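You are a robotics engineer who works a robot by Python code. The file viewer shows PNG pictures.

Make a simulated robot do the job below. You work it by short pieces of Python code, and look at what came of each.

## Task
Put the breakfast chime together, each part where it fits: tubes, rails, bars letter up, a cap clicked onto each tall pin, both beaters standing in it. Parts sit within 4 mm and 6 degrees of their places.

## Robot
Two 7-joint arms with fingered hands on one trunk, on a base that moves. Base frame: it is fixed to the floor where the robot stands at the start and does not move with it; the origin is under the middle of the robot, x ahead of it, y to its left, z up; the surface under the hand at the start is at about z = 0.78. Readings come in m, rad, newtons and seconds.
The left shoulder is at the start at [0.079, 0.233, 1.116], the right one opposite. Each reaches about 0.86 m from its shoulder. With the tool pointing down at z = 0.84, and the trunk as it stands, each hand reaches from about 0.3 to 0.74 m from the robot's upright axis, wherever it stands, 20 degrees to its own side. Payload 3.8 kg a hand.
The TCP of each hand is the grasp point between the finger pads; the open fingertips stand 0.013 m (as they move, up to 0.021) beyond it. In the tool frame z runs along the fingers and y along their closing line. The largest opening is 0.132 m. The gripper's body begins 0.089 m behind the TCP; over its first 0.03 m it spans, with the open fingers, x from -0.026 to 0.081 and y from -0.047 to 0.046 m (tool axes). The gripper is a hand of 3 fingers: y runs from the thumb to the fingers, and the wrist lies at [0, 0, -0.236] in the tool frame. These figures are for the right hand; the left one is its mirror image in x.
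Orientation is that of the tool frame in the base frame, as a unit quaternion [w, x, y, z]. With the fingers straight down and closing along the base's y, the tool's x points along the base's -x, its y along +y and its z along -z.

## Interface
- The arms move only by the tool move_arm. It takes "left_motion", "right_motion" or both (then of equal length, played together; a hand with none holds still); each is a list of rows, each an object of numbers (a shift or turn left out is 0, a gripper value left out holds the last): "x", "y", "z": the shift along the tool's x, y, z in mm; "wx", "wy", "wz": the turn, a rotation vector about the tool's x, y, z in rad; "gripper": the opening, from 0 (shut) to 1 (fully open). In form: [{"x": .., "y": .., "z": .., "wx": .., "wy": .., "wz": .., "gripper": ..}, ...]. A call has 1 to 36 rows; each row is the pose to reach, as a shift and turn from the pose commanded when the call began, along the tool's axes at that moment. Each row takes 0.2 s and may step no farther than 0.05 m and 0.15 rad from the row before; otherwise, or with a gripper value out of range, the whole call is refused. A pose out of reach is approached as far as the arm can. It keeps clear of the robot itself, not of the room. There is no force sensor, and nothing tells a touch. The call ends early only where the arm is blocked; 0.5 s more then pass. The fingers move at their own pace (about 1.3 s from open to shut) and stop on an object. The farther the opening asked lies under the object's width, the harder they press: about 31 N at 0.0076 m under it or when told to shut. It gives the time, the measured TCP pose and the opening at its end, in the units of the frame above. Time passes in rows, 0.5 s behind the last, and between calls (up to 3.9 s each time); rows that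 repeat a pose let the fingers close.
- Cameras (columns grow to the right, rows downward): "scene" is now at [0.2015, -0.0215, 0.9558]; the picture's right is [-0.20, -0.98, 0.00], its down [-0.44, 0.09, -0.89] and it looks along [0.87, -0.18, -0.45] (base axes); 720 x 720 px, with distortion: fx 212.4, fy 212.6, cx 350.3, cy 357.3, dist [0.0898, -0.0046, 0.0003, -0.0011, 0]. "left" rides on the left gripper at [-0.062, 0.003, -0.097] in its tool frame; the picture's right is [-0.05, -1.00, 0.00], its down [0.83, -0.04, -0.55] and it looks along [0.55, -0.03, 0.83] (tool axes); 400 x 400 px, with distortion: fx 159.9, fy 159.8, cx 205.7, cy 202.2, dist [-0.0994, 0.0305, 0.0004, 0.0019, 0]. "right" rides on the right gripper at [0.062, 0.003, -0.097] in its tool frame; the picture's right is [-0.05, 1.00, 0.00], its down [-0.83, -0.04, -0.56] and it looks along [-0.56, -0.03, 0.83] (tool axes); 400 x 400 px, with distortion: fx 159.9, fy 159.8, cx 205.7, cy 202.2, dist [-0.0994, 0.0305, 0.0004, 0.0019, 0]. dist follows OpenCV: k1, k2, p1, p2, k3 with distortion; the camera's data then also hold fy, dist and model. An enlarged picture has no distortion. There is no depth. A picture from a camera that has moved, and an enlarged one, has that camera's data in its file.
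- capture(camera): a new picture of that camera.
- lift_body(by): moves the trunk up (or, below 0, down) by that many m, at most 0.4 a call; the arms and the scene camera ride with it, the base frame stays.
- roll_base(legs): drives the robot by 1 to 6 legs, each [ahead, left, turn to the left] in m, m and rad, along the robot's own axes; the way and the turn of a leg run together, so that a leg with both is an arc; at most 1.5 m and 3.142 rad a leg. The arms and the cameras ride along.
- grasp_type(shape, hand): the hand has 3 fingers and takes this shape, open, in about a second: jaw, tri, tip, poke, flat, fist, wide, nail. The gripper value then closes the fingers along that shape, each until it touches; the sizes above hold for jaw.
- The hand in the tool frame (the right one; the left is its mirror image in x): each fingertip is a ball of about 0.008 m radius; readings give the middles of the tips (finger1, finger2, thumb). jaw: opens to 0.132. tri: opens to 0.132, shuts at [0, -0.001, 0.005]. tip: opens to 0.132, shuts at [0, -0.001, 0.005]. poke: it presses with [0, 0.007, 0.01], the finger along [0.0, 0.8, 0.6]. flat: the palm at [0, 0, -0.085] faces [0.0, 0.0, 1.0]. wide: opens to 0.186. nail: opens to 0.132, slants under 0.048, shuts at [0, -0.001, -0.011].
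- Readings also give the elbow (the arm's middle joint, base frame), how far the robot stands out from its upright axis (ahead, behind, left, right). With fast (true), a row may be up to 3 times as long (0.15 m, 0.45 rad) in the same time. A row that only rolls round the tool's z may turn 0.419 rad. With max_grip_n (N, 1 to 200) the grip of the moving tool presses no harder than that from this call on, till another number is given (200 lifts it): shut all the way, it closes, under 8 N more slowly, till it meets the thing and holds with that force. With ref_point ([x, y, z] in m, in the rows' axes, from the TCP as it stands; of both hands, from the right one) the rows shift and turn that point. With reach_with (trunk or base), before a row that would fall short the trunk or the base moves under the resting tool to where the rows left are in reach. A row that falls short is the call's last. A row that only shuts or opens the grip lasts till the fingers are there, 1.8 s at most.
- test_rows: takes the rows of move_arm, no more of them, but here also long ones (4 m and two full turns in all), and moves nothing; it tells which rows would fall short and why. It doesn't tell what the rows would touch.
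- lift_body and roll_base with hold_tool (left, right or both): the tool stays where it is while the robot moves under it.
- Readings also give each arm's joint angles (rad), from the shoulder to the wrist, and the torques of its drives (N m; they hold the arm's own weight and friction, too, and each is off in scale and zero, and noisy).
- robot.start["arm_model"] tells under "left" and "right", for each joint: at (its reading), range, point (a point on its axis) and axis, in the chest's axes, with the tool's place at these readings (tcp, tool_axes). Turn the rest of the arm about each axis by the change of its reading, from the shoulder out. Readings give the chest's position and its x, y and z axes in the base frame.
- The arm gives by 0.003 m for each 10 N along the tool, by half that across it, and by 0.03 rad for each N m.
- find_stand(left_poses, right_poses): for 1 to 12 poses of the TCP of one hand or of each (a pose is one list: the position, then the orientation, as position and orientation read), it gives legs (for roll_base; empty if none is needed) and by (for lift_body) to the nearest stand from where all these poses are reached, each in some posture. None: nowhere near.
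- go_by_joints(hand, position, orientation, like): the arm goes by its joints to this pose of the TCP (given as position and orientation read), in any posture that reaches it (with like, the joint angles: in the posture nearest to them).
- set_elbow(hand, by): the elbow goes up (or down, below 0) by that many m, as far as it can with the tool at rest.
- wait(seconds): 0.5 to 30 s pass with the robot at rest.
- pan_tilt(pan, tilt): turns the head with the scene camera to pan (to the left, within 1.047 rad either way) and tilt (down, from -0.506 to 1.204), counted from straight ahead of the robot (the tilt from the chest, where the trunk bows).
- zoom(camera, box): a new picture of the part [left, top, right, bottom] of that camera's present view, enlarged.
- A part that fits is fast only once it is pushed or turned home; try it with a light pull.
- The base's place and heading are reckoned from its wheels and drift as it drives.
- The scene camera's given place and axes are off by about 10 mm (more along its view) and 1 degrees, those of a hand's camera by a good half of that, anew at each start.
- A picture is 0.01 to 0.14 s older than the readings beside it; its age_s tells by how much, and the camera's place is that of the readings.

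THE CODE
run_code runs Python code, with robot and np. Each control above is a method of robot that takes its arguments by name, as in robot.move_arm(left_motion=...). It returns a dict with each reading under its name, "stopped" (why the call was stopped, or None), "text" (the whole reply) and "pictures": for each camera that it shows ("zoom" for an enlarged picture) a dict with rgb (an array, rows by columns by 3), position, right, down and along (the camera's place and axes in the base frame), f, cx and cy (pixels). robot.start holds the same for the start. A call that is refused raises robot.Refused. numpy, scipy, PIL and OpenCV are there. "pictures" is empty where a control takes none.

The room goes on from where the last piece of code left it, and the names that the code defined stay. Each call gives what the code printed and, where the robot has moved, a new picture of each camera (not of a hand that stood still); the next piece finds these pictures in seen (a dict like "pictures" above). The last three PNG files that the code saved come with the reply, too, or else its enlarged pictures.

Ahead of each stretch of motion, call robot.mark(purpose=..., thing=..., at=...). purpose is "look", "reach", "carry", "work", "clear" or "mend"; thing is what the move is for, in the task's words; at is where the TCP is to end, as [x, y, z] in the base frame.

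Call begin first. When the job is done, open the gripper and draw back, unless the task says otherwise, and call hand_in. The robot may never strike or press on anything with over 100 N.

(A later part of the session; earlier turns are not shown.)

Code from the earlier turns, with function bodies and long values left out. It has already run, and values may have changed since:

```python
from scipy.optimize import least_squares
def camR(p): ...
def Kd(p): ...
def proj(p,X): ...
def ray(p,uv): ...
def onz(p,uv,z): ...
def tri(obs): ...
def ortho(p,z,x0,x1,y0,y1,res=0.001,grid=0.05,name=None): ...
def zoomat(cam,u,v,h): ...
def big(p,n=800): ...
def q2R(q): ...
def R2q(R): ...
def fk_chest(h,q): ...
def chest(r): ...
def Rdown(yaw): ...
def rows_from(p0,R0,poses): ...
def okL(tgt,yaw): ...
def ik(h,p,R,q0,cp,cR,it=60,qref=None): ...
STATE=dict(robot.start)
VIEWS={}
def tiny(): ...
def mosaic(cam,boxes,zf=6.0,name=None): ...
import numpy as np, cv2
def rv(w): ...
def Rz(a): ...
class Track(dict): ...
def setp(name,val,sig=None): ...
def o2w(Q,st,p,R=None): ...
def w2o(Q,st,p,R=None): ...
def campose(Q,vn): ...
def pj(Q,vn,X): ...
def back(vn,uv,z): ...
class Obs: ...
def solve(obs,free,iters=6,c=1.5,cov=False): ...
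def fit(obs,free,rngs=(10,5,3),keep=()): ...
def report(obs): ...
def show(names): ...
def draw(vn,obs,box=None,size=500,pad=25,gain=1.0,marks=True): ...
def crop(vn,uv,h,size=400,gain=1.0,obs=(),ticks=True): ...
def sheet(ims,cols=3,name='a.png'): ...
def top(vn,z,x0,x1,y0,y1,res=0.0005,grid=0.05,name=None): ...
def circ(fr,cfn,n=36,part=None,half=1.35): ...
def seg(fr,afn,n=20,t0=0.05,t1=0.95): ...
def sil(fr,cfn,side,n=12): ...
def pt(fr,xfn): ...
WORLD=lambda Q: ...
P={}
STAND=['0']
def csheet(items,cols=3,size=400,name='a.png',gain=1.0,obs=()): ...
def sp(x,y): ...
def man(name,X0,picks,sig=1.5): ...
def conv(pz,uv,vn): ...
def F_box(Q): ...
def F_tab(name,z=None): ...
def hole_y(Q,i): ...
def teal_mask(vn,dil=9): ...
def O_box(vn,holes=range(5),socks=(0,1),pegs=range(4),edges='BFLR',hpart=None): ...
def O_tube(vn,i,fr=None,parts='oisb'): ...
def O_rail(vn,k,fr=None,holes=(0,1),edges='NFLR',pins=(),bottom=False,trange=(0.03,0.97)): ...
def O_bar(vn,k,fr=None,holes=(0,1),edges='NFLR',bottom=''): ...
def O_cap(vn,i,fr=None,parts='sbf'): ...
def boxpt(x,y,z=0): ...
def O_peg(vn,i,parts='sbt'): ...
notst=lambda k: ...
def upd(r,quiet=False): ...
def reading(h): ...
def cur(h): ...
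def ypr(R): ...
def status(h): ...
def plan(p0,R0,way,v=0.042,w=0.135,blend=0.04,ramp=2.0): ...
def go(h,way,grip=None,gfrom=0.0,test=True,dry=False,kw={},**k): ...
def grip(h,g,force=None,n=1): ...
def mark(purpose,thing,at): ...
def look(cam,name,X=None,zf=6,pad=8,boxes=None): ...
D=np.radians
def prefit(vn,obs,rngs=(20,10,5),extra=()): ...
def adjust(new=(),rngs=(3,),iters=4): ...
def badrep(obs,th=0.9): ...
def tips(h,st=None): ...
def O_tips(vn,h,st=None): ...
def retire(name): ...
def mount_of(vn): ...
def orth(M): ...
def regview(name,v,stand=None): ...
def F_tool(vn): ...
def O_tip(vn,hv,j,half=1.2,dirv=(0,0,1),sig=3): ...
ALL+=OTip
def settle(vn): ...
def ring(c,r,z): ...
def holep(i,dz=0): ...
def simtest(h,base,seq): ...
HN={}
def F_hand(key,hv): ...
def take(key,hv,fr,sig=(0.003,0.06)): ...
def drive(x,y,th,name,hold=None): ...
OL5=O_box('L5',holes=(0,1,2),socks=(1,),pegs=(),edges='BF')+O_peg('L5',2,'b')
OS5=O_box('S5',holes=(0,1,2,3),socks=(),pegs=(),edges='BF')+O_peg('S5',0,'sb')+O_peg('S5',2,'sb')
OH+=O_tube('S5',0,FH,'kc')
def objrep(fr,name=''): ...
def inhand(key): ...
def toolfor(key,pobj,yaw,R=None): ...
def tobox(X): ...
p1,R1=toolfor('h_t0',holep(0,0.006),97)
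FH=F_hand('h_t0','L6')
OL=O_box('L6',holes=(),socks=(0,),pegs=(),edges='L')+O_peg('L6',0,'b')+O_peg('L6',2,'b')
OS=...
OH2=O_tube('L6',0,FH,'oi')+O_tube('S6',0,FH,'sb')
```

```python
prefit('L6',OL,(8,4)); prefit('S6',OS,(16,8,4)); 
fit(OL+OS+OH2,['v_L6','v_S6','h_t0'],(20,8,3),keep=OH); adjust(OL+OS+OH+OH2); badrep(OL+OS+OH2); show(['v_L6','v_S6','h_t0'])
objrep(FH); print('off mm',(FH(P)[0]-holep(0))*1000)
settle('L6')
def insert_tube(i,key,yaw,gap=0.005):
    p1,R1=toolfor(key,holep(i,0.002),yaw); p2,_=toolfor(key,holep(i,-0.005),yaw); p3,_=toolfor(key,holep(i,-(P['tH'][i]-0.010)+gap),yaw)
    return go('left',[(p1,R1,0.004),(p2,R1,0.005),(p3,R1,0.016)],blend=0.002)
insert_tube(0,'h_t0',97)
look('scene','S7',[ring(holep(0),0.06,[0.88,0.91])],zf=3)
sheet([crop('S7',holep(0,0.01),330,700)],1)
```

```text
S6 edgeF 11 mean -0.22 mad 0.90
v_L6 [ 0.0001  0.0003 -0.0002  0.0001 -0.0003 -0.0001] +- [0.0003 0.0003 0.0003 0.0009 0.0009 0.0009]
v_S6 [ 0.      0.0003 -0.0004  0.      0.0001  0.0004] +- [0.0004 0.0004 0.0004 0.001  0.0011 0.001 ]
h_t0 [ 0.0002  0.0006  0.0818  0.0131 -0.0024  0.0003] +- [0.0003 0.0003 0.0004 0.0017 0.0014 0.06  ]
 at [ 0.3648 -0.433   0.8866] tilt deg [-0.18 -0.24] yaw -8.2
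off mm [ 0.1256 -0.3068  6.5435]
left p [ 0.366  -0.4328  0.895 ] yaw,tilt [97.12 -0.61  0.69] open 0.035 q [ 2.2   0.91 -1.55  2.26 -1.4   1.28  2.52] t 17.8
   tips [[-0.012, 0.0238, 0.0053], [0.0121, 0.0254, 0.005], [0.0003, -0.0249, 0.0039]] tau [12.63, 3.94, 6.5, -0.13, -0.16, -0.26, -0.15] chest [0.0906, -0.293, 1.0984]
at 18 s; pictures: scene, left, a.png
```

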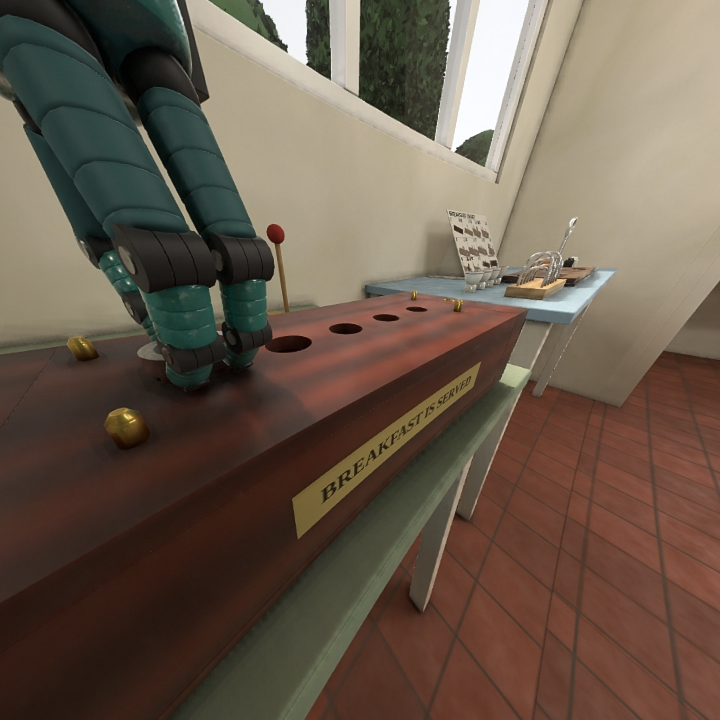

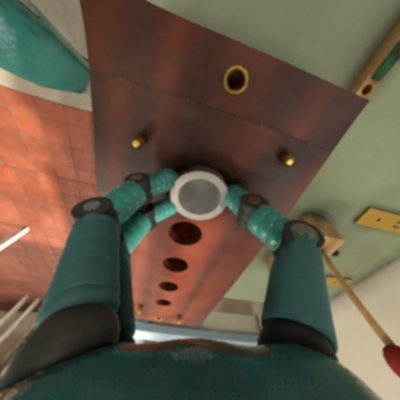

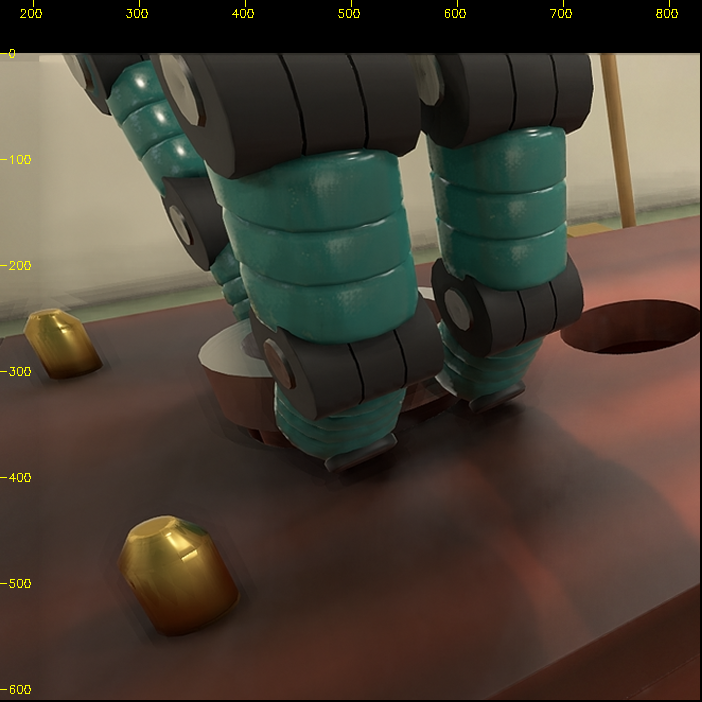

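```python
def go(h,way,grip=None,gfrom=0.0,test=True,dry=False,kw={},pre=None,post=None,**k):
    p0,R0=cur(h); poses,uu=plan(p0,R0,way,**k)
    rows=rows_from(p0,R0,poses)
    if grip is not None:
        for r_,x in zip(rows,uu):
            if x>=gfrom: r_['gripper']=float(grip)
    if pre is not None: rows=[dict(gripper=float(pre))]+rows
    if post is not None: rows=rows+[dict(rows[-1],gripper=float(post))]
    assert len(rows)<=36,len(rows)
    if test or dry:
        t=robot.test_rows(**{h+'_motion':rows})['text']
        if dry: print(len(rows),t.split('\n')[0]); return
        assert t.startswith('every'),t
    r=upd(robot.move_arm(**{h+'_motion':rows},**kw)); status(h); return r
def tubetop(i): t=P['t%d'%i]; return np.array([t[0],t[1],P['zt'][0]+P['tH'][i]])
p,R=cur('left')
mark('clear','the largest tube',p+[0,0,0.04])
go('left',[(p+[0,0,0.04],R,0.025)],pre=0.45)
mark('reach','the second tube',tubetop(1))
T=tubetop(1)
go('left',[((0.62,-0.21,0.95),Rdown(D(135))),(T+[-0.02,-0.01,0.06],Rdown(D(168))),(T+[0,0,0.035],Rdown(D(170)),0.025)],grip=0.52,blend=0.1)
```

```text
left p [ 0.3662 -0.432   0.9347] yaw,tilt [97.12 -0.69  0.61] open 0.0592 q [ 2.26  0.95 -1.48  2.25 -1.28  1.34  2.48] t 20.0
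   tips [[-0.0125, 0.0371, 0.0055], [0.0118, 0.0371, 0.0055], [0.0, -0.0394, 0.0038]] tau [12.67, 3.56, 6.41, -1.12, 0.06, -0.02, -0.22] chest [0.0906, -0.2931, 1.0984]
left p [ 0.8132 -0.0341  0.8896] yaw,tilt [169.81   0.02   0.23] open 0.0678 q [ 1.9   1.71 -1.78  1.11 -1.18  1.37  1.75] t 23.9
   tips [[-0.0116, 0.0428, 0.0052], [0.0123, 0.0419, 0.0049], [-0.0005, -0.0432, 0.0043]] tau [9.07, 5.11, 6.03, -1.05, -0.08, -0.12, -0.16] chest [0.0909, -0.2933, 1.0977]
at 24 s; pictures: scene, left
```

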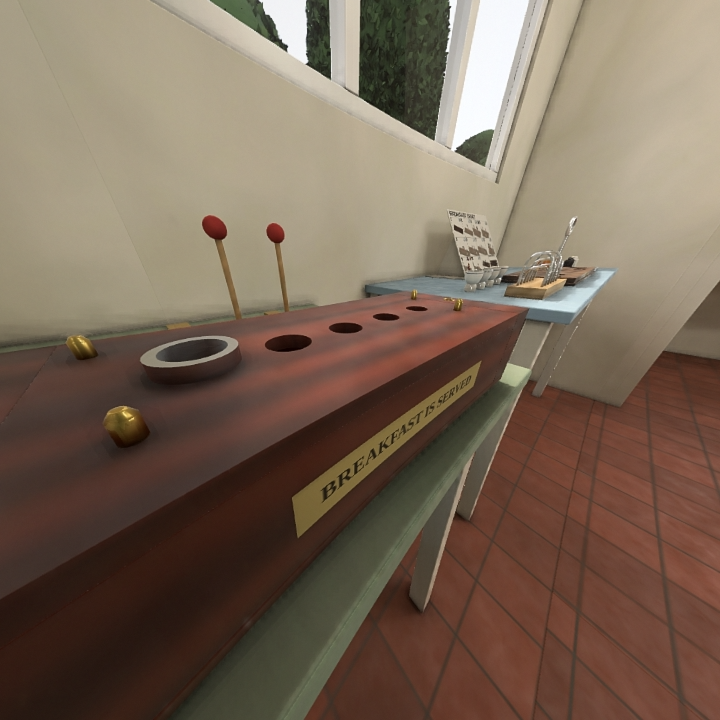

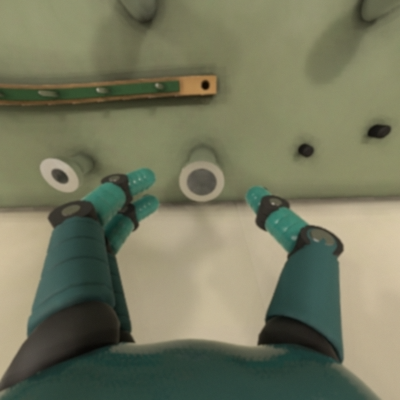

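```python
look('left','L7',boxes=[(0,60,400,215)],zf=5)
O=O_tube('L7',1,parts='oi')+O_tube('L7',4,parts='oi')+O_rail('L7','T',holes=(0,),edges='FL',trange=(0.03,0.6))+O_cap('L7',1,parts='sb')
prefit('L7',O,(20,10,5),extra=['t1','k1'])
Ok2=O_cap('L7',2,parts='sb'); fit(Ok2,['k2'],(25,12,5,3))
adjust(O+Ok2); badrep(O+Ok2); show(['v_L7','t1','t4','k1','k2','rT','st_A','c_left','tH'])
print('wall',back('L7',[pj(P,'L7',np.array([0.88,-0.03,0.78]))[0]],0.78))
sheet([draw('L7',O+Ok2,size=1400,pad=120),top('L7',0.78,0.76,0.92,-0.3,0.26,0.0005)],1)
```

```text
L7 k2 sil none
L7 k2 sil 2 mean 0.22 mad 2.82
L7 k2 bot none
v_L7 [ 0.0002  0.0001 -0.0002  0.0001 -0.0005  0.0001] +- [0.0004 0.0004 0.0003 0.001  0.0008 0.0008]
t1 [ 0.8188 -0.0344] +- [0.0005 0.0004]
t4 [ 0.7993 -0.1999] +- [0.0004 0.0005]
k1 [0.8212 0.101 ] +- [0.0005 0.0005]
k2 [0.7981 0.1979] +- [0.0227 0.0974]
rT [ 0.7218 -0.1759 -0.0987] +- [0.0004 0.0004 0.0012]
st_A [-0.0004 -0.0026 -0.0014] +- [0.0004 0.0005 0.0009]
c_left [ 0.0042  0.0023 -0.0029  0.0008  0.0006  0.0038] +- [0.0002 0.0003 0.0004 0.0007 0.0007 0.0008]
tH [0.0819 0.0731 0.065  0.0559 0.0491] +- [0.0001 0.0001 0.0001 0.0002 0.0001]
wall [[ 0.88 -0.03  0.78]]
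at 24 s; pictures: a.png
```

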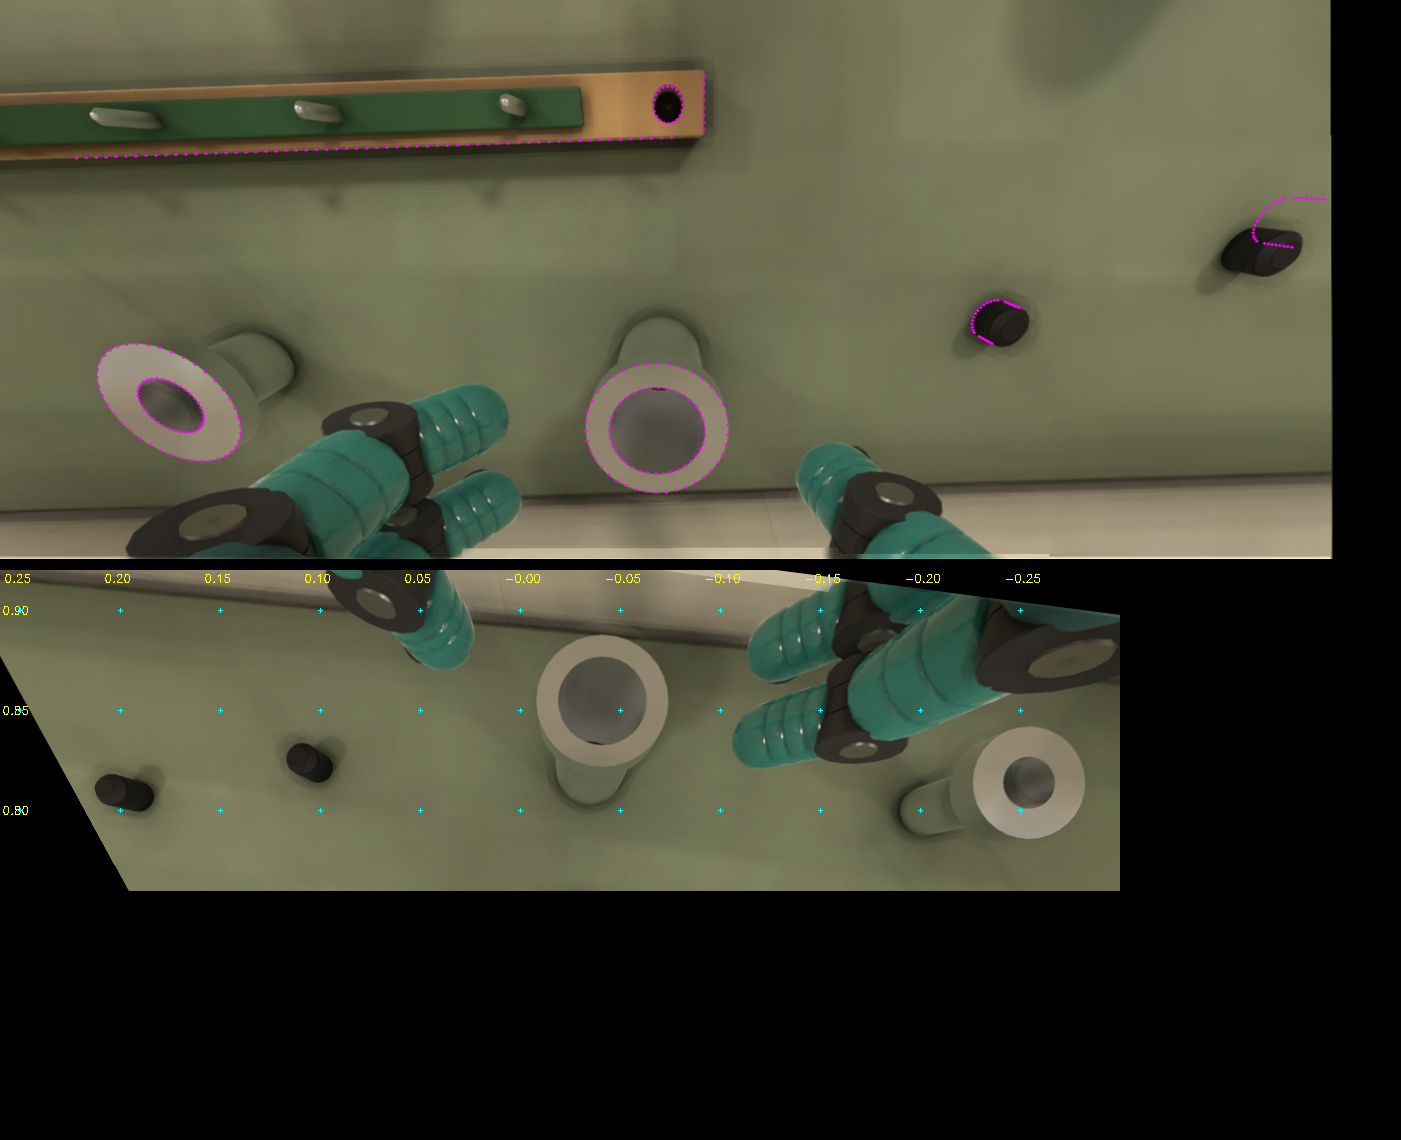

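```python
for o in Ok2: ALL.remove(o)
P['k2'][:]=(0.808,0.191); fit(Ok2,['k2'],(12,5,3)); ALL+=Ok2; show(['k2'])
def pick_tube(i,hv,yaw,name):
    settle(hv); R=Rdown(D(yaw)); T=tubetop(i); tgt=T+[0,0,0.0015]-R[:,1]*0.0003
    p,_=cur('left'); mid=np.array([tgt[0],tgt[1],tgt[2]+0.018])
    go('left',[(mid,R,0.02),(tgt,R,0.012)],blend=0.008)
    grip('left',0.0,force=18)
    p,R=reading('left'); key='h_t%d'%i; po,Ro=F_tab('t%d'%i)(P); HN[key]=R.T@Ro; setp(key,np.r_[0,0.0003,(R.T@(po-p))[2],0,0,0],[0.004]*3+[0.06]*3)
    return key
def carry_tube(i,key,yaw,via,name,up=0.06):
    p,R=cur('left'); p1,R1=toolfor(key,holep(i,0.008),yaw); zc=0.88+P['tH'][i]+0.035
    mark('carry',name,holep(i,0.015))
    go('left',[(p+[0,0,up],R,0.03),(np.r_[via[:2],zc],Rdown(D(via[2]))),(p1+[0,0,0.03],R1),(p1,R1,0.018)],blend=0.06)
def check_tube(i,key,n):
    hv,sv='L%d'%n,'S%d'%n; H=P['tH'][i]
    look('left',hv,boxes=[(140,40,265,260)],zf=5)
    look('scene',sv,[ring(holep(i),0.025,[0.88,0.89+H]),ring(holep(i-1),0.025,[0.88,0.89]),ring(holep(min(i+1,4)),0.02,0.88)],zf=6); teal_mask(sv,5)
    FH=F_hand(key,hv)
    OL=O_seated(hv,range(max(0,i-2),i))
    OS=O_box(sv,holes=range(i+1,min(i+2,5)),socks=(),pegs=(),edges='F')+O_box(sv,holes=(i,),socks=(),pegs=(),edges='',hpart='near')+O_seated(sv,[i-1],'io')
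    OH=O_tube(hv,i,FH,'oi')+O_tube(sv,i,FH,'sbc')
    prefit(hv,OL,(12,6,3)); prefit(sv,OS,(16,8,4))
    solve(OL+OS,['v_'+hv,'v_'+sv],iters=3)
    fit(OH,[key],(30,15,6,3)); adjust(OL+OS+OH); badrep(OL+OS+OH); show(['v_'+hv,'v_'+sv,key])
    objrep(FH); print('off mm',(FH(P)[0]-holep(i))*1000); settle(hv)
    sheet([draw(hv,OL+OH,size=600),draw(sv,OS[:-3]+OS[-2:]+OH,size=800)],2)
def F_seat(i):
    def f(Q):
        p,R=F_box(Q); d=Q['seat%d'%i]; return p+R@np.array([Q['hpos'][0]+d[0],hole_y(Q,i)+d[1],Q['tc'][1]-Q['tH'][i]+d[2]]),R
    return f
for i in range(5): setp('seat%d'%i,np.zeros(3),[0.0004,0.0004,0.0004])
def O_seated(vn,ids,parts='oi'): return sum([O_tube(vn,i,F_seat(i),parts) for i in ids],[])
key=pick_tube(1,'L7',170,'the second tube')
carry_tube(1,key,83,(0.56,-0.3,120),'the second tube')
check_tube(1,key,8)
```

```text
k2 [0.8067 0.1904] +- [0.0001 0.0001]
left p [ 0.8189 -0.0328  0.8545] yaw,tilt [170.4    0.1   -0.12] open 0.0678 q [ 1.81  1.67 -1.79  1.08 -1.14  1.28  1.74] t 25.2
   tips [[-0.0116, 0.0428, 0.0052], [0.0123, 0.0419, 0.0049], [-0.0005, -0.0432, 0.0043]] tau [8.57, 5.46, 5.65, -1.82, 0.1, -0.12, -0.24] chest [0.0907, -0.2932, 1.0977]
left p [ 0.819  -0.0328  0.8543] yaw,tilt [170.4    0.1   -0.12] open 0.0358 q [ 1.81  1.67 -1.79  1.08 -1.14  1.28  1.74] t 27.3
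   tips [[-0.0119, 0.0254, 0.0052], [0.0122, 0.0265, 0.0045], [0.0002, -0.0248, 0.0034]] tau [9.1, 5.75, 5.88, -1.65, -0.02, -0.04, -0.18] chest [0.0907, -0.2932, 1.0977]
left p [ 0.3566 -0.4872  0.962 ] yaw,tilt [83.03 -0.01 -0.16] open 0.0357 q [ 2.31  0.78 -1.46  2.03 -1.22  1.4   2.2 ] t 32.2
   tips [[-0.0119, 0.0254, 0.0052], [0.0123, 0.0248, 0.0054], [0.0002, -0.0248, 0.0034]] tau [13.21, 4.81, 6.83, -0.91, -0.08, -0.12, -0.14] chest [0.0894, -0.2921, 1.1007]
S8 edgeF 9 mean 0.02 mad 1.00
v_L8 [-0.0004 -0.0001  0.0007 -0.0001 -0.0003 -0.0002] +- [0.0003 0.0003 0.0003 0.001  0.001  0.0011]
v_S8 [-0.      0.0001 -0.0005 -0.0004 -0.0002 -0.0001] +- [0.0004 0.0003 0.0004 0.001  0.0012 0.0011]
h_t1 [ 0.0001  0.0005  0.0739  0.0172 -0.0063 -0.0009] +- [0.0003 0.0003 0.0004 0.0035 0.0019 0.0598]
 at [ 0.3555 -0.4878  0.887 ] tilt deg [-1.05 -0.37] yaw -87.35
off mm [-2.3001  0.3048  6.7679]
at 32 s; pictures: scene, left, a.png
```

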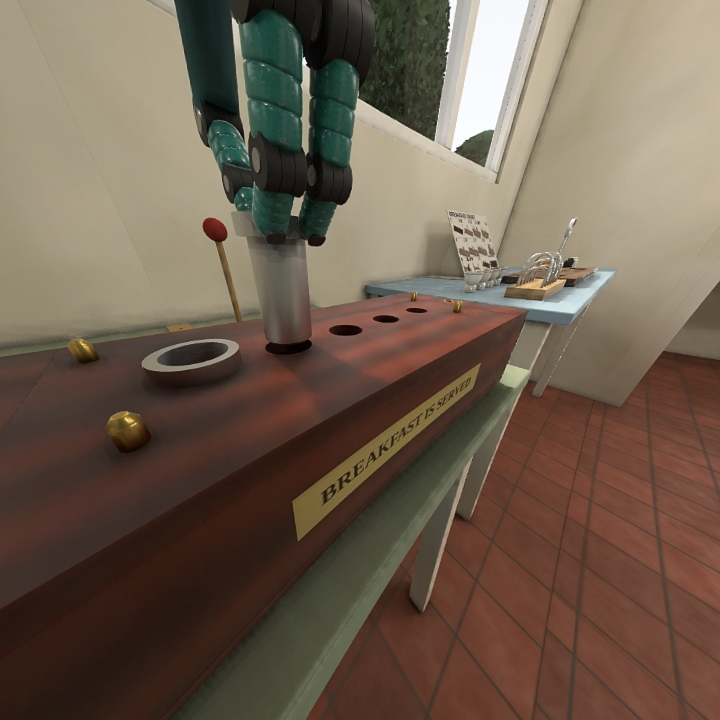

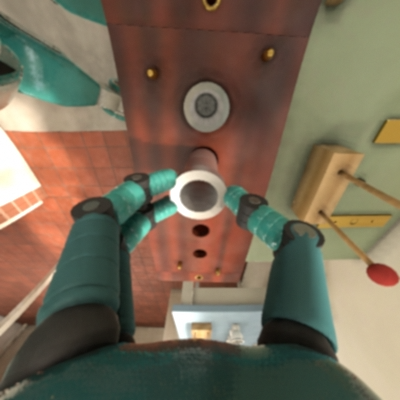

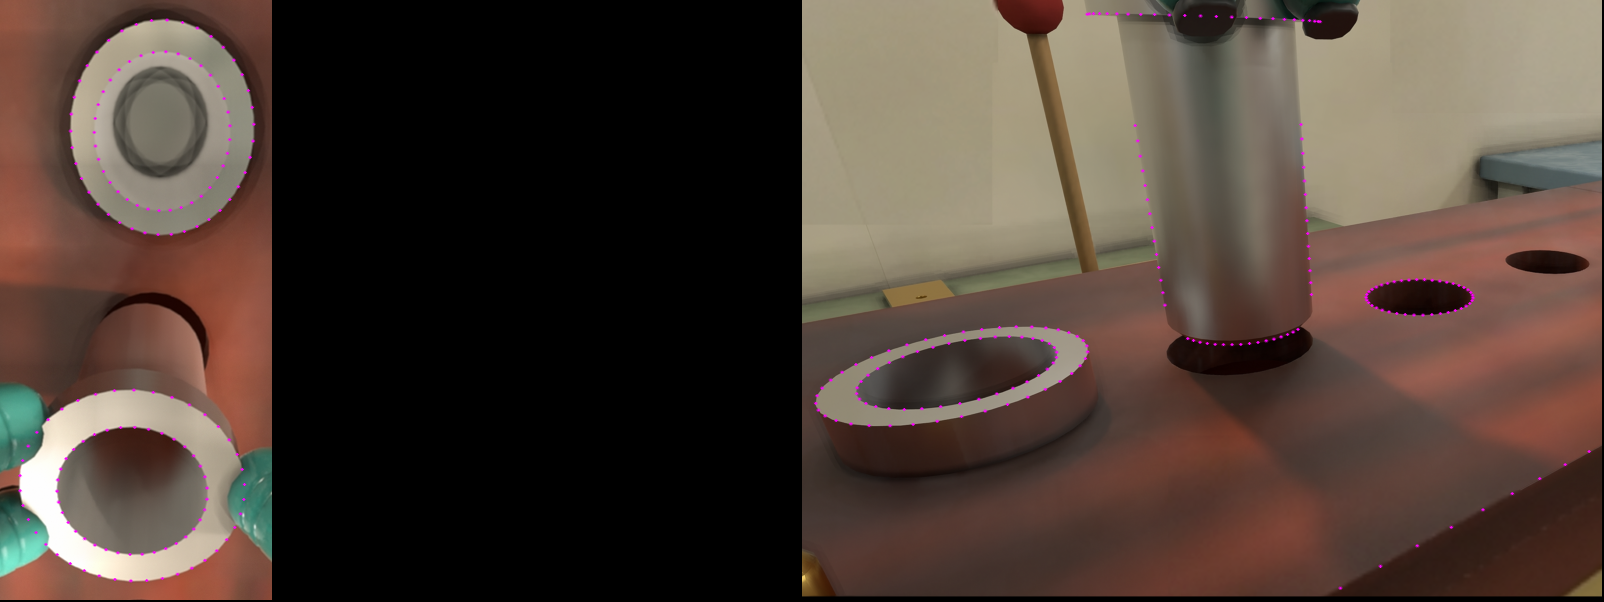

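```python
def release_up(name,g=0.45,up=0.04,h='left'):
    p,R=cur(h); mark('clear',name,p+[0,0,up]); go(h,[(p+[0,0,up],R,0.025)],pre=g)
def hover_tube(i,yaw,via,name):
    T=tubetop(i); mark('reach',name,T)
    go('left',[(np.r_[via[:3]],Rdown(D(via[3]))),(T+[-0.01,-0.01,0.06],Rdown(D(yaw-2))),(T+[0,0,0.035],Rdown(D(yaw)),0.025)],grip=0.52,blend=0.1)
def see_tube(i,n,extra=()):
    hv='L%d'%n; look('left',hv,[ring(tubetop(i),0.03,[tubetop(i)[2]])]+list(extra),zf=5)
    O=O_tube(hv,i,parts='oi'); old=P['t%d'%i].copy(); fit(O,['t%d'%i],(30,15,6,3)); print('shift mm',(P['t%d'%i]-old)*1000); adjust(O); report(O); show(['t%d'%i,'v_'+hv])
    return O
insert_tube(1,key,83,gap=0.004)
release_up('the second tube')
hover_tube(2,115,(0.52,-0.26,0.95,100),'the third tube')
O=see_tube(2,9); sheet([draw('L9',O,size=300,pad=40)],1)
```

```text
left p [ 0.3591 -0.4873  0.8955] yaw,tilt [82.95 -0.78  0.54] open 0.0357 q [ 2.23  0.76 -1.56  2.07 -1.36  1.29  2.23] t 34.2
   tips [[-0.0119, 0.0254, 0.0052], [0.0123, 0.0248, 0.0054], [0.0002, -0.0248, 0.0034]] tau [14.0, 4.26, 7.07, -0.57, -0.05, -0.08, -0.17] chest [0.0906, -0.2936, 1.0963]
left p [ 0.3592 -0.4882  0.9351] yaw,tilt [82.95 -0.78  0.54] open 0.0585 q [ 2.29  0.79 -1.5   2.05 -1.26  1.35  2.2 ] t 36.4
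   tips [[-0.0115, 0.0368, 0.005], [0.012, 0.0374, 0.0054], [0.0, -0.0384, 0.0036]] tau [13.73, 4.26, 6.84, -1.07, 0.04, 0.0, -0.22] chest [0.0906, -0.2936, 1.0963]
left p [ 0.6643 -0.0699  0.8827] yaw,tilt [114.83   0.25   0.39] open 0.0674 q [ 1.94  2.06 -1.74  1.91 -1.36  1.31  1.26] t 40.0
   tips [[-0.012, 0.0422, 0.0051], [0.0113, 0.0427, 0.0043], [0.0001, -0.044, 0.0035]] tau [4.44, 2.72, 7.1, -0.14, -0.1, -0.07, -0.14] chest [0.0907, -0.2927, 1.0981]
shift mm [-0.2116 -0.624 ]
L9 t2 top 34 mean 0.11 mad 0.14
L9 t2 in 36 mean -0.05 mad 0.10
t2 [ 0.6636 -0.0699] +- [0.0003 0.0003]
v_L9 [ 0.0002 -0.0003  0.0001  0.0003  0.0002  0.    ] +- [0.0003 0.0003 0.0003 0.001  0.0011 0.0011]
at 40 s; pictures: scene, left, a.png
```

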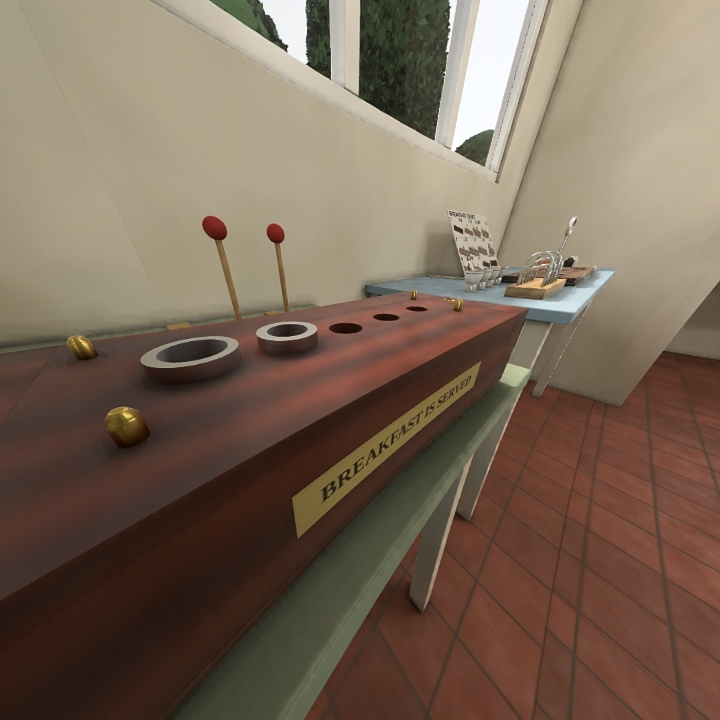

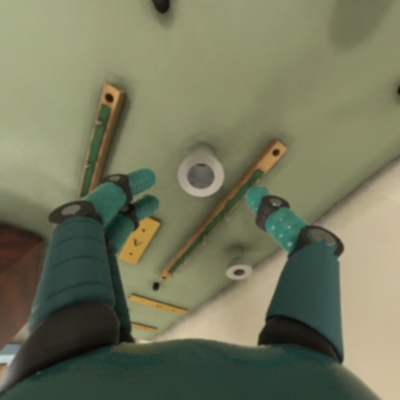

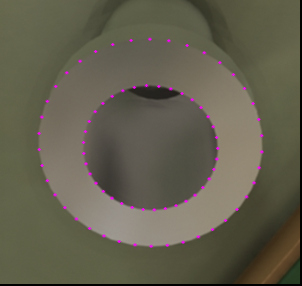

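```python
key=pick_tube(2,'L9',115,'the third tube'); P[key][:]=[0.0001,0.0005,P[key][2],0.015,-0.003,0]
carry_tube(2,key,83,(0.5,-0.33,98),'the third tube')
check_tube(2,key,10)
```

```text
left p [ 0.6647 -0.0707  0.8466] yaw,tilt [114.67   0.06   0.1 ] open 0.0674 q [ 1.87  2.03 -1.79  1.92 -1.39  1.19  1.27] t 41.3
   tips [[-0.012, 0.0422, 0.0051], [0.0113, 0.0427, 0.0043], [0.0001, -0.044, 0.0035]] tau [4.59, 3.49, 6.76, 0.04, -0.08, -0.09, -0.14] chest [0.0907, -0.2927, 1.0981]
left p [ 0.6646 -0.0706  0.8467] yaw,tilt [114.67   0.1   -0.06] open 0.0354 q [ 1.87  2.03 -1.79  1.92 -1.39  1.19  1.27] t 43.4
   tips [[-0.0123, 0.0261, 0.0045], [0.012, 0.0245, 0.0049], [-0.0001, -0.0252, 0.0037]] tau [4.6, 3.13, 6.98, -0.3, 0.0, -0.03, -0.17] chest [0.0906, -0.2927, 1.0981]
left p [ 0.3547 -0.5443  0.9566] yaw,tilt [83.6  -0.36  0.75] open 0.0349 q [ 2.3   0.64 -1.48  1.81 -1.23  1.4   2.12] t 47.7
   tips [[-0.0116, 0.0252, 0.0053], [0.012, 0.0245, 0.0049], [-0.0001, -0.0252, 0.0037]] tau [14.31, 5.02, 7.16, -0.83, -0.04, -0.12, -0.16] chest [0.0903, -0.2928, 1.0998]
S10 edgeF 12 mean 0.72 mad 1.00
v_L10 [-0.     -0.0005  0.0008  0.0001 -0.0001 -0.0001] +- [0.0003 0.0003 0.0002 0.001  0.001  0.001 ]
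v_S10 [-0.0001  0.     -0.0003 -0.0006 -0.     -0.0004] +- [0.0004 0.0003 0.0003 0.0011 0.0011 0.0011]
h_t2 [0.0003 0.0001 0.0661 0.0121 0.0037 0.0181] +- [0.0003 0.0003 0.0004 0.0037 0.0028 0.0548]
 at [ 0.354  -0.5449  0.8894] tilt deg [0.17 0.64] yaw -32.09
off mm [ 2.9251 -1.3505  8.9923]
at 48 s; pictures: scene, left, a.png
```

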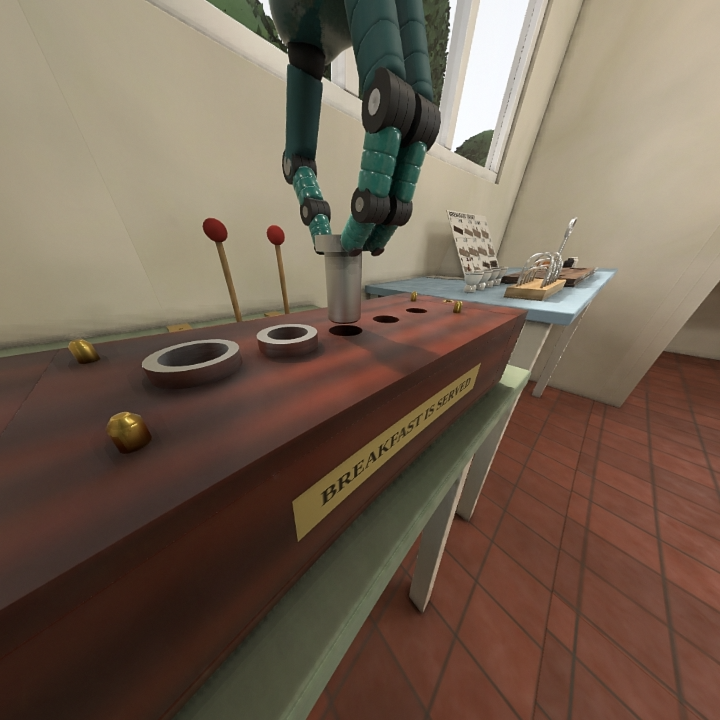

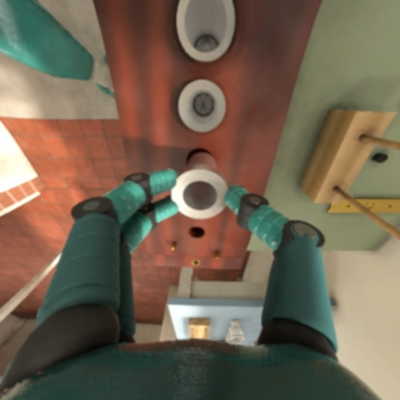

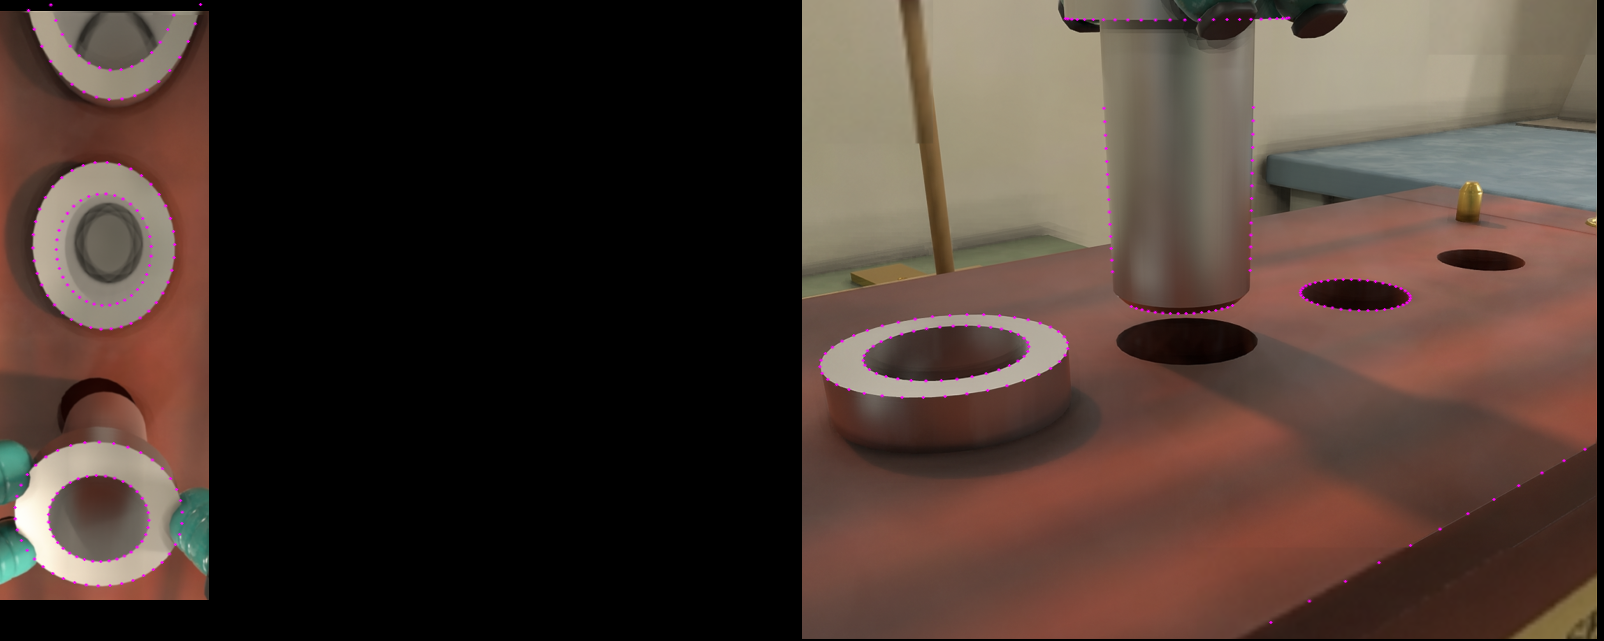

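```python
CH={'left':[],'right':[]}; CREL={'left':(np.zeros(3),np.eye(3)),'right':(np.zeros(3),np.eye(3))}; BASE={}
def basepose():
    b=np.mean(BASE.setdefault(STAND[0],[STATE['robot x, y, heading']]),0); return np.array([b[0],b[1],0]),Rz(b[2])
def ch_add(h):
    BASE.setdefault(STAND[0],[]).append(STATE['robot x, y, heading'])
    bp,bR=basepose(); CH[h].append((CREL[h],bR.T@(np.array(STATE[h+'_position'])-bp),bR.T@q2R(STATE[h+'_orientation'])))
def ch_reset(h): CH[h].clear(); CREL[h]=(np.zeros(3),np.eye(3)); ch_add(h)
def cmd(h):
    """the commanded pose, from the chain of rows and the readings behind them"""
    L_=CH[h][-14:]; (rp,rR),mp,mR=L_[-1]; R0=mR@rR.T; p0=mp-R0@rp
    def f(x):
        R=rv(x[3:])@R0; p=p0+x[:3]
        return np.concatenate([np.r_[(p+R@a[0]-b)/0.001,cv2.Rodrigues(R@a[1]@c.T)[0].ravel()/0.004] for a,b,c in L_])
    x=least_squares(f,np.zeros(6),loss='soft_l1',x_scale=0.001).x; R=rv(x[3:])@R0; p=p0+x[:3]; rp,rR=CREL[h]; bp,bR=basepose()
    return o2w(P,STAND[0],bp+bR@(p+R@rp),bR@R@rR)
def send(h,rows,**kw):
    r=upd(robot.move_arm(**{h+'_motion':rows},**kw)); l=rows[-1]; rp,rR=CREL[h]
    CREL[h]=(rp+rR@np.array([l.get(k,0) for k in 'xyz'])/1000,rR@rv([l.get(k,0) for k in('wx','wy','wz')]))
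    if r.get('stopped'): ch_reset(h)
    elif not kw.get('_noadd'): ch_add(h)
    status(h); return r
def go(h,way,grip=None,gfrom=0.0,test=True,dry=False,kw={},pre=None,post=None,keepoff=None,touch=False,**k):
    pa,Ra=cur(h); pc,Rc=cmd(h)
    if keepoff is None: keepoff=np.linalg.norm(np.array(way[-1][0])-pa)<0.11
    if keepoff: way=[(np.array(a[0])+pc-pa,Rc@Ra.T@a[1])+tuple(a[2:]) for a in way]
    poses,uu=plan(pc,Rc,way,**k); rows=rows_from(pc,Rc,poses)
    if grip is not None:
        for r_,x in zip(rows,uu):
            if x>=gfrom: r_['gripper']=float(grip)
    if pre is not None: rows=[dict(gripper=float(pre))]+rows
    if post is not None: rows=rows+[dict(rows[-1],gripper=float(post))]
    assert len(rows)<=36,len(rows)
    if test or dry:
        t=robot.test_rows(**{h+'_motion':rows})['text']
        if dry: print(len(rows),t.split('\n')[0]); return
        assert t.startswith('every'),t
    r=send(h,rows,**kw)
    if touch and not r.get('stopped'): CH[h].pop()
    print('   reading - commanded mm',((reading(h)[0]-cmd(h)[0])*1000).round(1)); return r
ch_reset('left'); ch_reset('right')
insert_tube(2,key,83,gap=0.004)
release_up('the third tube')
hover_tube(3,130,(0.52,-0.2,0.95,105),'the fourth tube')
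O=see_tube(3,11); sheet([draw('L11',O,size=300,pad=40)],1)
```

```text
left p [ 0.3524 -0.544   0.8956] yaw,tilt [82.8   0.35  0.46] open 0.0349 q [ 2.25  0.6  -1.57  1.83 -1.31  1.31  2.14] t 49.8
   tips [[-0.0116, 0.0252, 0.0053], [0.012, 0.0245, 0.0049], [-0.0001, -0.0252, 0.0037]] tau [15.55, 4.64, 7.52, -0.37, 0.02, -0.12, -0.14] chest [0.0914, -0.2941, 1.0957]
   reading - commanded mm [ 0.4 -0.1 -0.5]
left p [ 0.3522 -0.5446  0.9362] yaw,tilt [82.8   0.28  0.55] open 0.059 q [ 2.31  0.63 -1.51  1.82 -1.24  1.37  2.12] t 52.1
   tips [[-0.0122, 0.037, 0.0049], [0.012, 0.0374, 0.0052], [0.0004, -0.039, 0.0039]] tau [14.29, 4.64, 6.8, -1.01, -0.07, -0.12, -0.14] chest [0.0913, -0.2942, 1.0957]
   reading - commanded mm [ 0.1 -0.5  0.1]
left p [0.6915 0.1349 0.8736] yaw,tilt [129.62   0.01  -0.26] open 0.0679 q [ 2.06  2.24 -2.02  1.44 -1.29  1.31  0.86] t 56.9
   tips [[-0.0124, 0.0415, 0.0053], [0.0119, 0.041, 0.0049], [0.0004, -0.0434, 0.0046]] tau [0.42, 0.47, 6.8, -0.47, -0.12, -0.13, -0.13] chest [0.09, -0.2933, 1.0989]
   reading - commanded mm [-0.3 -0.4  0.5]
shift mm [2.9172 0.5476]
L11 t3 top 40 mean 0.00 mad 0.14
L11 t3 in 36 mean 0.12 mad 0.13
t3 [0.6934 0.1363] +- [0.0006 0.0004]
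v_L11 [-0.0002 -0.0004  0.0001  0.0004 -0.0002 -0.    ] +- [0.0004 0.0003 0.0003 0.001  0.0011 0.0011]
at 57 s; pictures: scene, left, a.png
```

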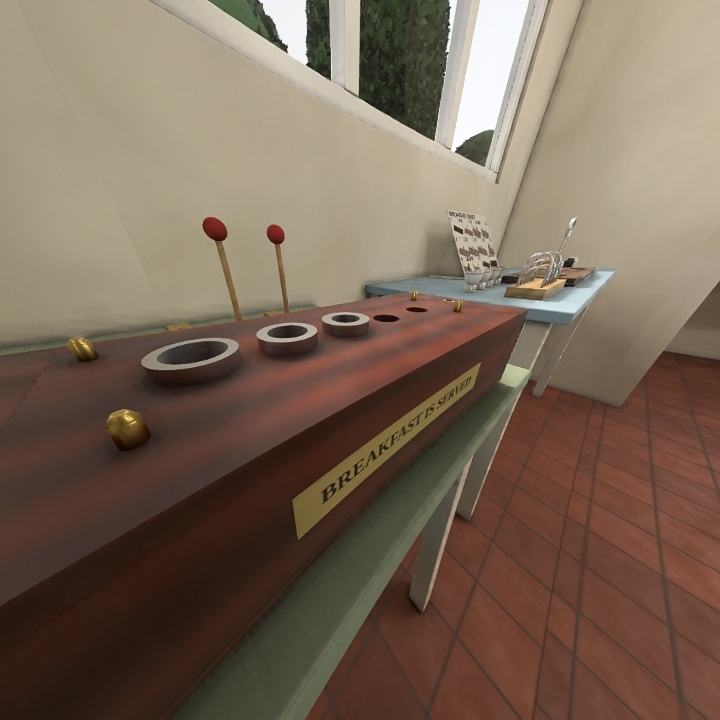

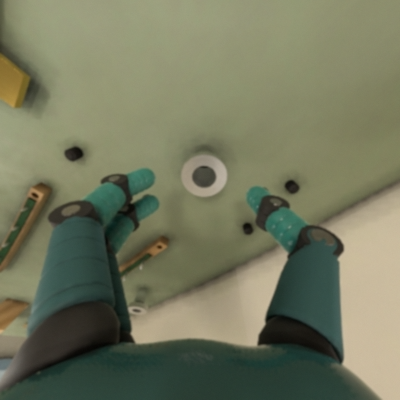

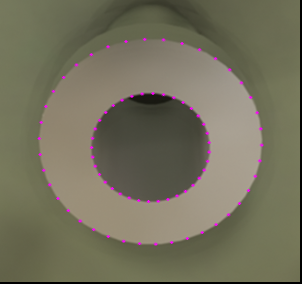

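```python
def cappt(i,z=0.008): return np.array([P['k%d'%i][0],P['k%d'%i][1],P['zt'][0]+z])
look('left','L11b',[ring(cappt(i),0.01,[0.78,0.796]) for i in (0,1,2)],zf=5); VIEWS['L11b']['same']='L11'
Ok=sum([O_cap('L11b',i,parts='sb') for i in (0,1,2)],[]); fit(Ok,['k0','k1','k2'],(8,4,3)); adjust(Ok); badrep(Ok); show(['k0','k1','k2','cap'])
key=pick_tube(3,'L11',130,'the fourth tube'); P[key][:]=[0.0001,0.0004,P[key][2],0.014,0,0]
carry_tube(3,key,83,(0.49,-0.3,100),'the fourth tube')
check_tube(3,key,12)
```

```text
k0 [0.5686 0.037 ] +- [0.0003 0.0003]
k1 [0.8206 0.101 ] +- [0.0004 0.0004]
k2 [0.806  0.1902] +- [0.0005 0.0005]
cap [0.0074 0.0119 0.0043 0.016 ] +- [0.     0.002  0.0006 0.0003]
left p [0.6929 0.1368 0.8368] yaw,tilt [130.25  -0.31   0.14] open 0.0679 q [ 2.04  2.18 -2.13  1.42 -1.22  1.18  0.84] t 58.1
   tips [[-0.0124, 0.0415, 0.0053], [0.0119, 0.041, 0.0049], [0.0004, -0.0434, 0.0046]] tau [0.97, 0.29, 6.3, -0.82, 0.04, -0.12, -0.22] chest [0.09, -0.2933, 1.0989]
   reading - commanded mm [-0.9  0.1 -0.2]
left p [0.693  0.1366 0.8363] yaw,tilt [130.25  -0.31   0.14] open 0.0351 q [ 2.05  2.19 -2.14  1.42 -1.23  1.19  0.84] t 60.0
   tips [[-0.0122, 0.0259, 0.005], [0.0124, 0.0252, 0.0051], [0.0, -0.0263, 0.0041]] tau [0.79, -0.33, 6.62, -1.23, -0.02, -0.04, -0.19] chest [0.0918, -0.2938, 1.0976]
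left p [ 0.3444 -0.5985  0.9428] yaw,tilt [83.14 -0.09  1.14] open 0.0352 q [ 2.31  0.48 -1.51  1.57 -1.22  1.4   2.03] t 65.4
   tips [[-0.0122, 0.0259, 0.005], [0.0124, 0.0252, 0.0051], [0.0, -0.0263, 0.0041]] tau [15.18, 6.36, 7.12, -0.86, -0.01, -0.14, -0.14] chest [0.0909, -0.2937, 1.0991]
   reading - commanded mm [-1.3  0.5 -0.9]
v_L12 [ 0.0005 -0.0002 -0.      0.0001  0.0001  0.0004] +- [0.0003 0.0003 0.0002 0.001  0.001  0.001 ]
v_S12 [-0.0002  0.0001 -0.0001 -0.0002  0.0004  0.    ] +- [0.0003 0.0003 0.0004 0.0011 0.0011 0.001 ]
h_t3 [-0.0013 -0.0004  0.0548  0.0179 -0.0121  0.0026] +- [0.0003 0.0003 0.0004 0.0036 0.0033 0.0576]
 at [ 0.3454 -0.5974  0.8881] tilt deg [-0.26 -0.6 ] yaw -47.3
off mm [0.9177 1.7487 7.6653]
at 65 s; pictures: scene, left, a.png
```

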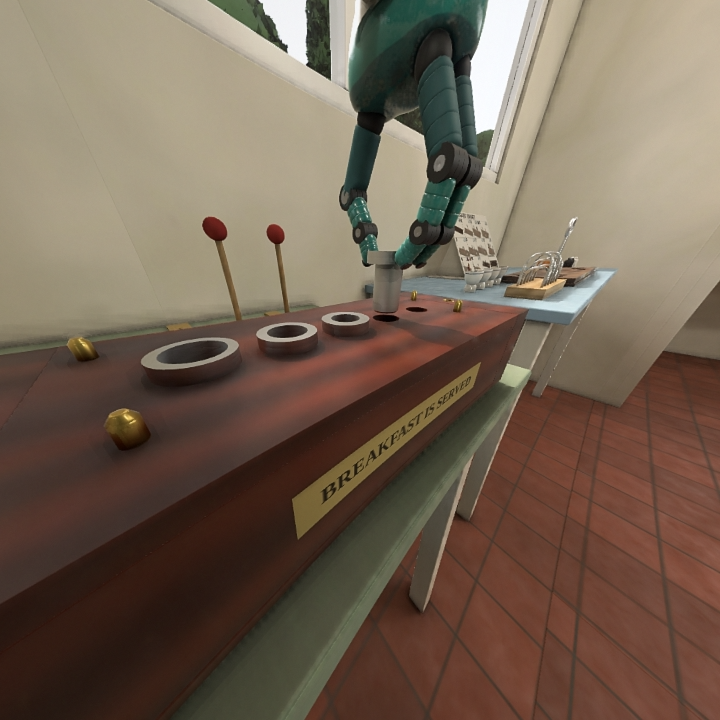

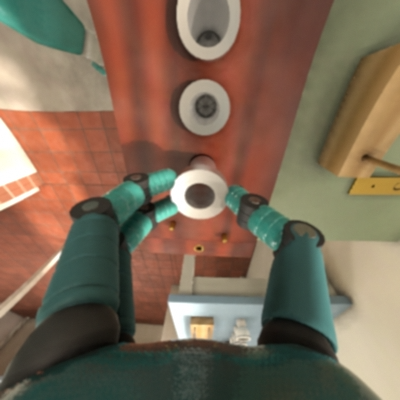

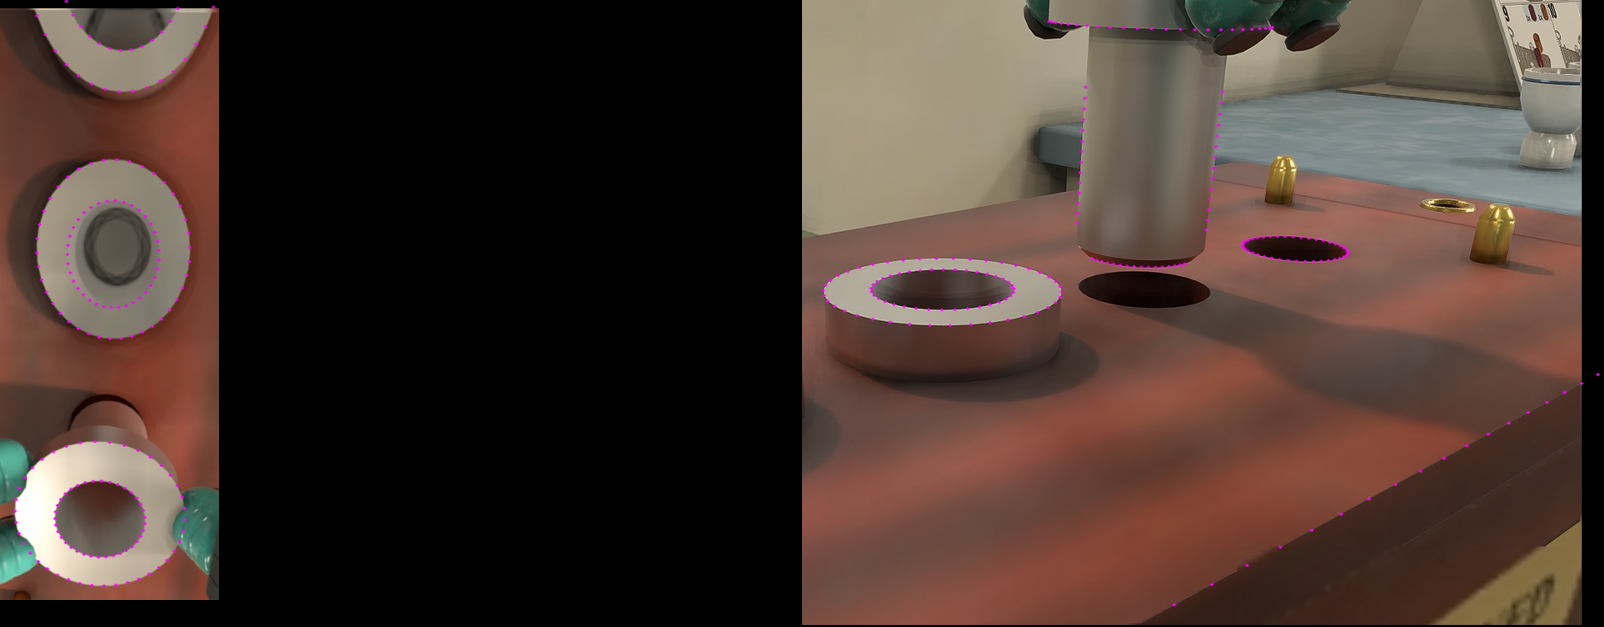

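```python
insert_tube(3,key,83,gap=0.004)
release_up('the fourth tube')
hover_tube(4,165,(0.56,-0.35,0.95,120),'the smallest tube')
O=see_tube(4,13,extra=[np.array([[0.722,-0.01,0.80],[0.72,-0.35,0.82],[0.70,-0.40,0.79]])])
Ob=O_rail('L13','T',edges='FLR',pins=range(5)); fit(Ob,['v_L13'],(5,3)); adjust(Ob); badrep(Ob); show(['rT','pinT','rdT','rw'])
sheet([draw('L13',O+Ob,size=1400,pad=60)],1)
```

```text
left p [ 0.3456 -0.5991  0.8953] yaw,tilt [83.13 -0.39  1.65] open 0.0352 q [ 2.24  0.46 -1.56  1.59 -1.29  1.32  2.05] t 67.2
   tips [[-0.0122, 0.0259, 0.005], [0.0124, 0.0252, 0.0051], [0.0, -0.0263, 0.0041]] tau [15.41, 5.51, 7.24, -0.57, 0.02, -0.11, -0.18] chest [0.0909, -0.2936, 1.0991]
   reading - commanded mm [0.4 0.9 0.2]
left p [ 0.3457 -0.6005  0.9334] yaw,tilt [83.13 -0.39  1.65] open 0.0597 q [ 2.3   0.48 -1.52  1.58 -1.22  1.37  2.03] t 69.5
   tips [[-0.0118, 0.0377, 0.005], [0.0121, 0.0378, 0.0048], [-0.0009, -0.0385, 0.0041]] tau [16.23, 6.37, 7.46, -0.83, 0.1, 0.01, -0.15] chest [0.0906, -0.2935, 1.0994]
   reading - commanded mm [ 0.4 -0.4 -1.5]
left p [ 0.7988 -0.1986  0.8657] yaw,tilt [164.66   0.26   0.2 ] open 0.0677 q [ 1.97  1.46 -1.8   1.23 -1.21  1.31  2.03] t 73.5
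   tips [[-0.0118, 0.0414, 0.0048], [0.0123, 0.0423, 0.0052], [0.0008, -0.0436, 0.0042]] tau [12.77, 4.79, 6.33, -0.97, -0.09, -0.13, -0.15] chest [0.0911, -0.2934, 1.0968]
   reading - commanded mm [-0.1  1.   0.7]
shift mm [-0.5544  1.3017]
L13 t4 top 37 mean 0.09 mad 0.11
L13 t4 in 36 mean 0.11 mad 0.11
t4 [ 0.7987 -0.1995] +- [0.0004 0.0004]
v_L13 [-0.0007  0.0004  0.0004 -0.0003 -0.0006 -0.0001] +- [0.0003 0.0003 0.0003 0.001  0.001  0.0011]
L13 rT edgeF 60 mean 1.68 mad 1.68
L13 rT edgeL none
rT [ 0.7212 -0.1755 -0.0983] +- [0.0003 0.0004 0.001 ]
pinT [0.0001 0.0561 0.02  ] +- [0.0001 0.0001 0.003 ]
rdT [0.1668 0.1559] +- [0.0001 0.0001]
rw [0.008  0.0158 0.0046 0.0201] +- [0.     0.0001 0.     0.003 ]
at 74 s; pictures: scene, left, a.png
```

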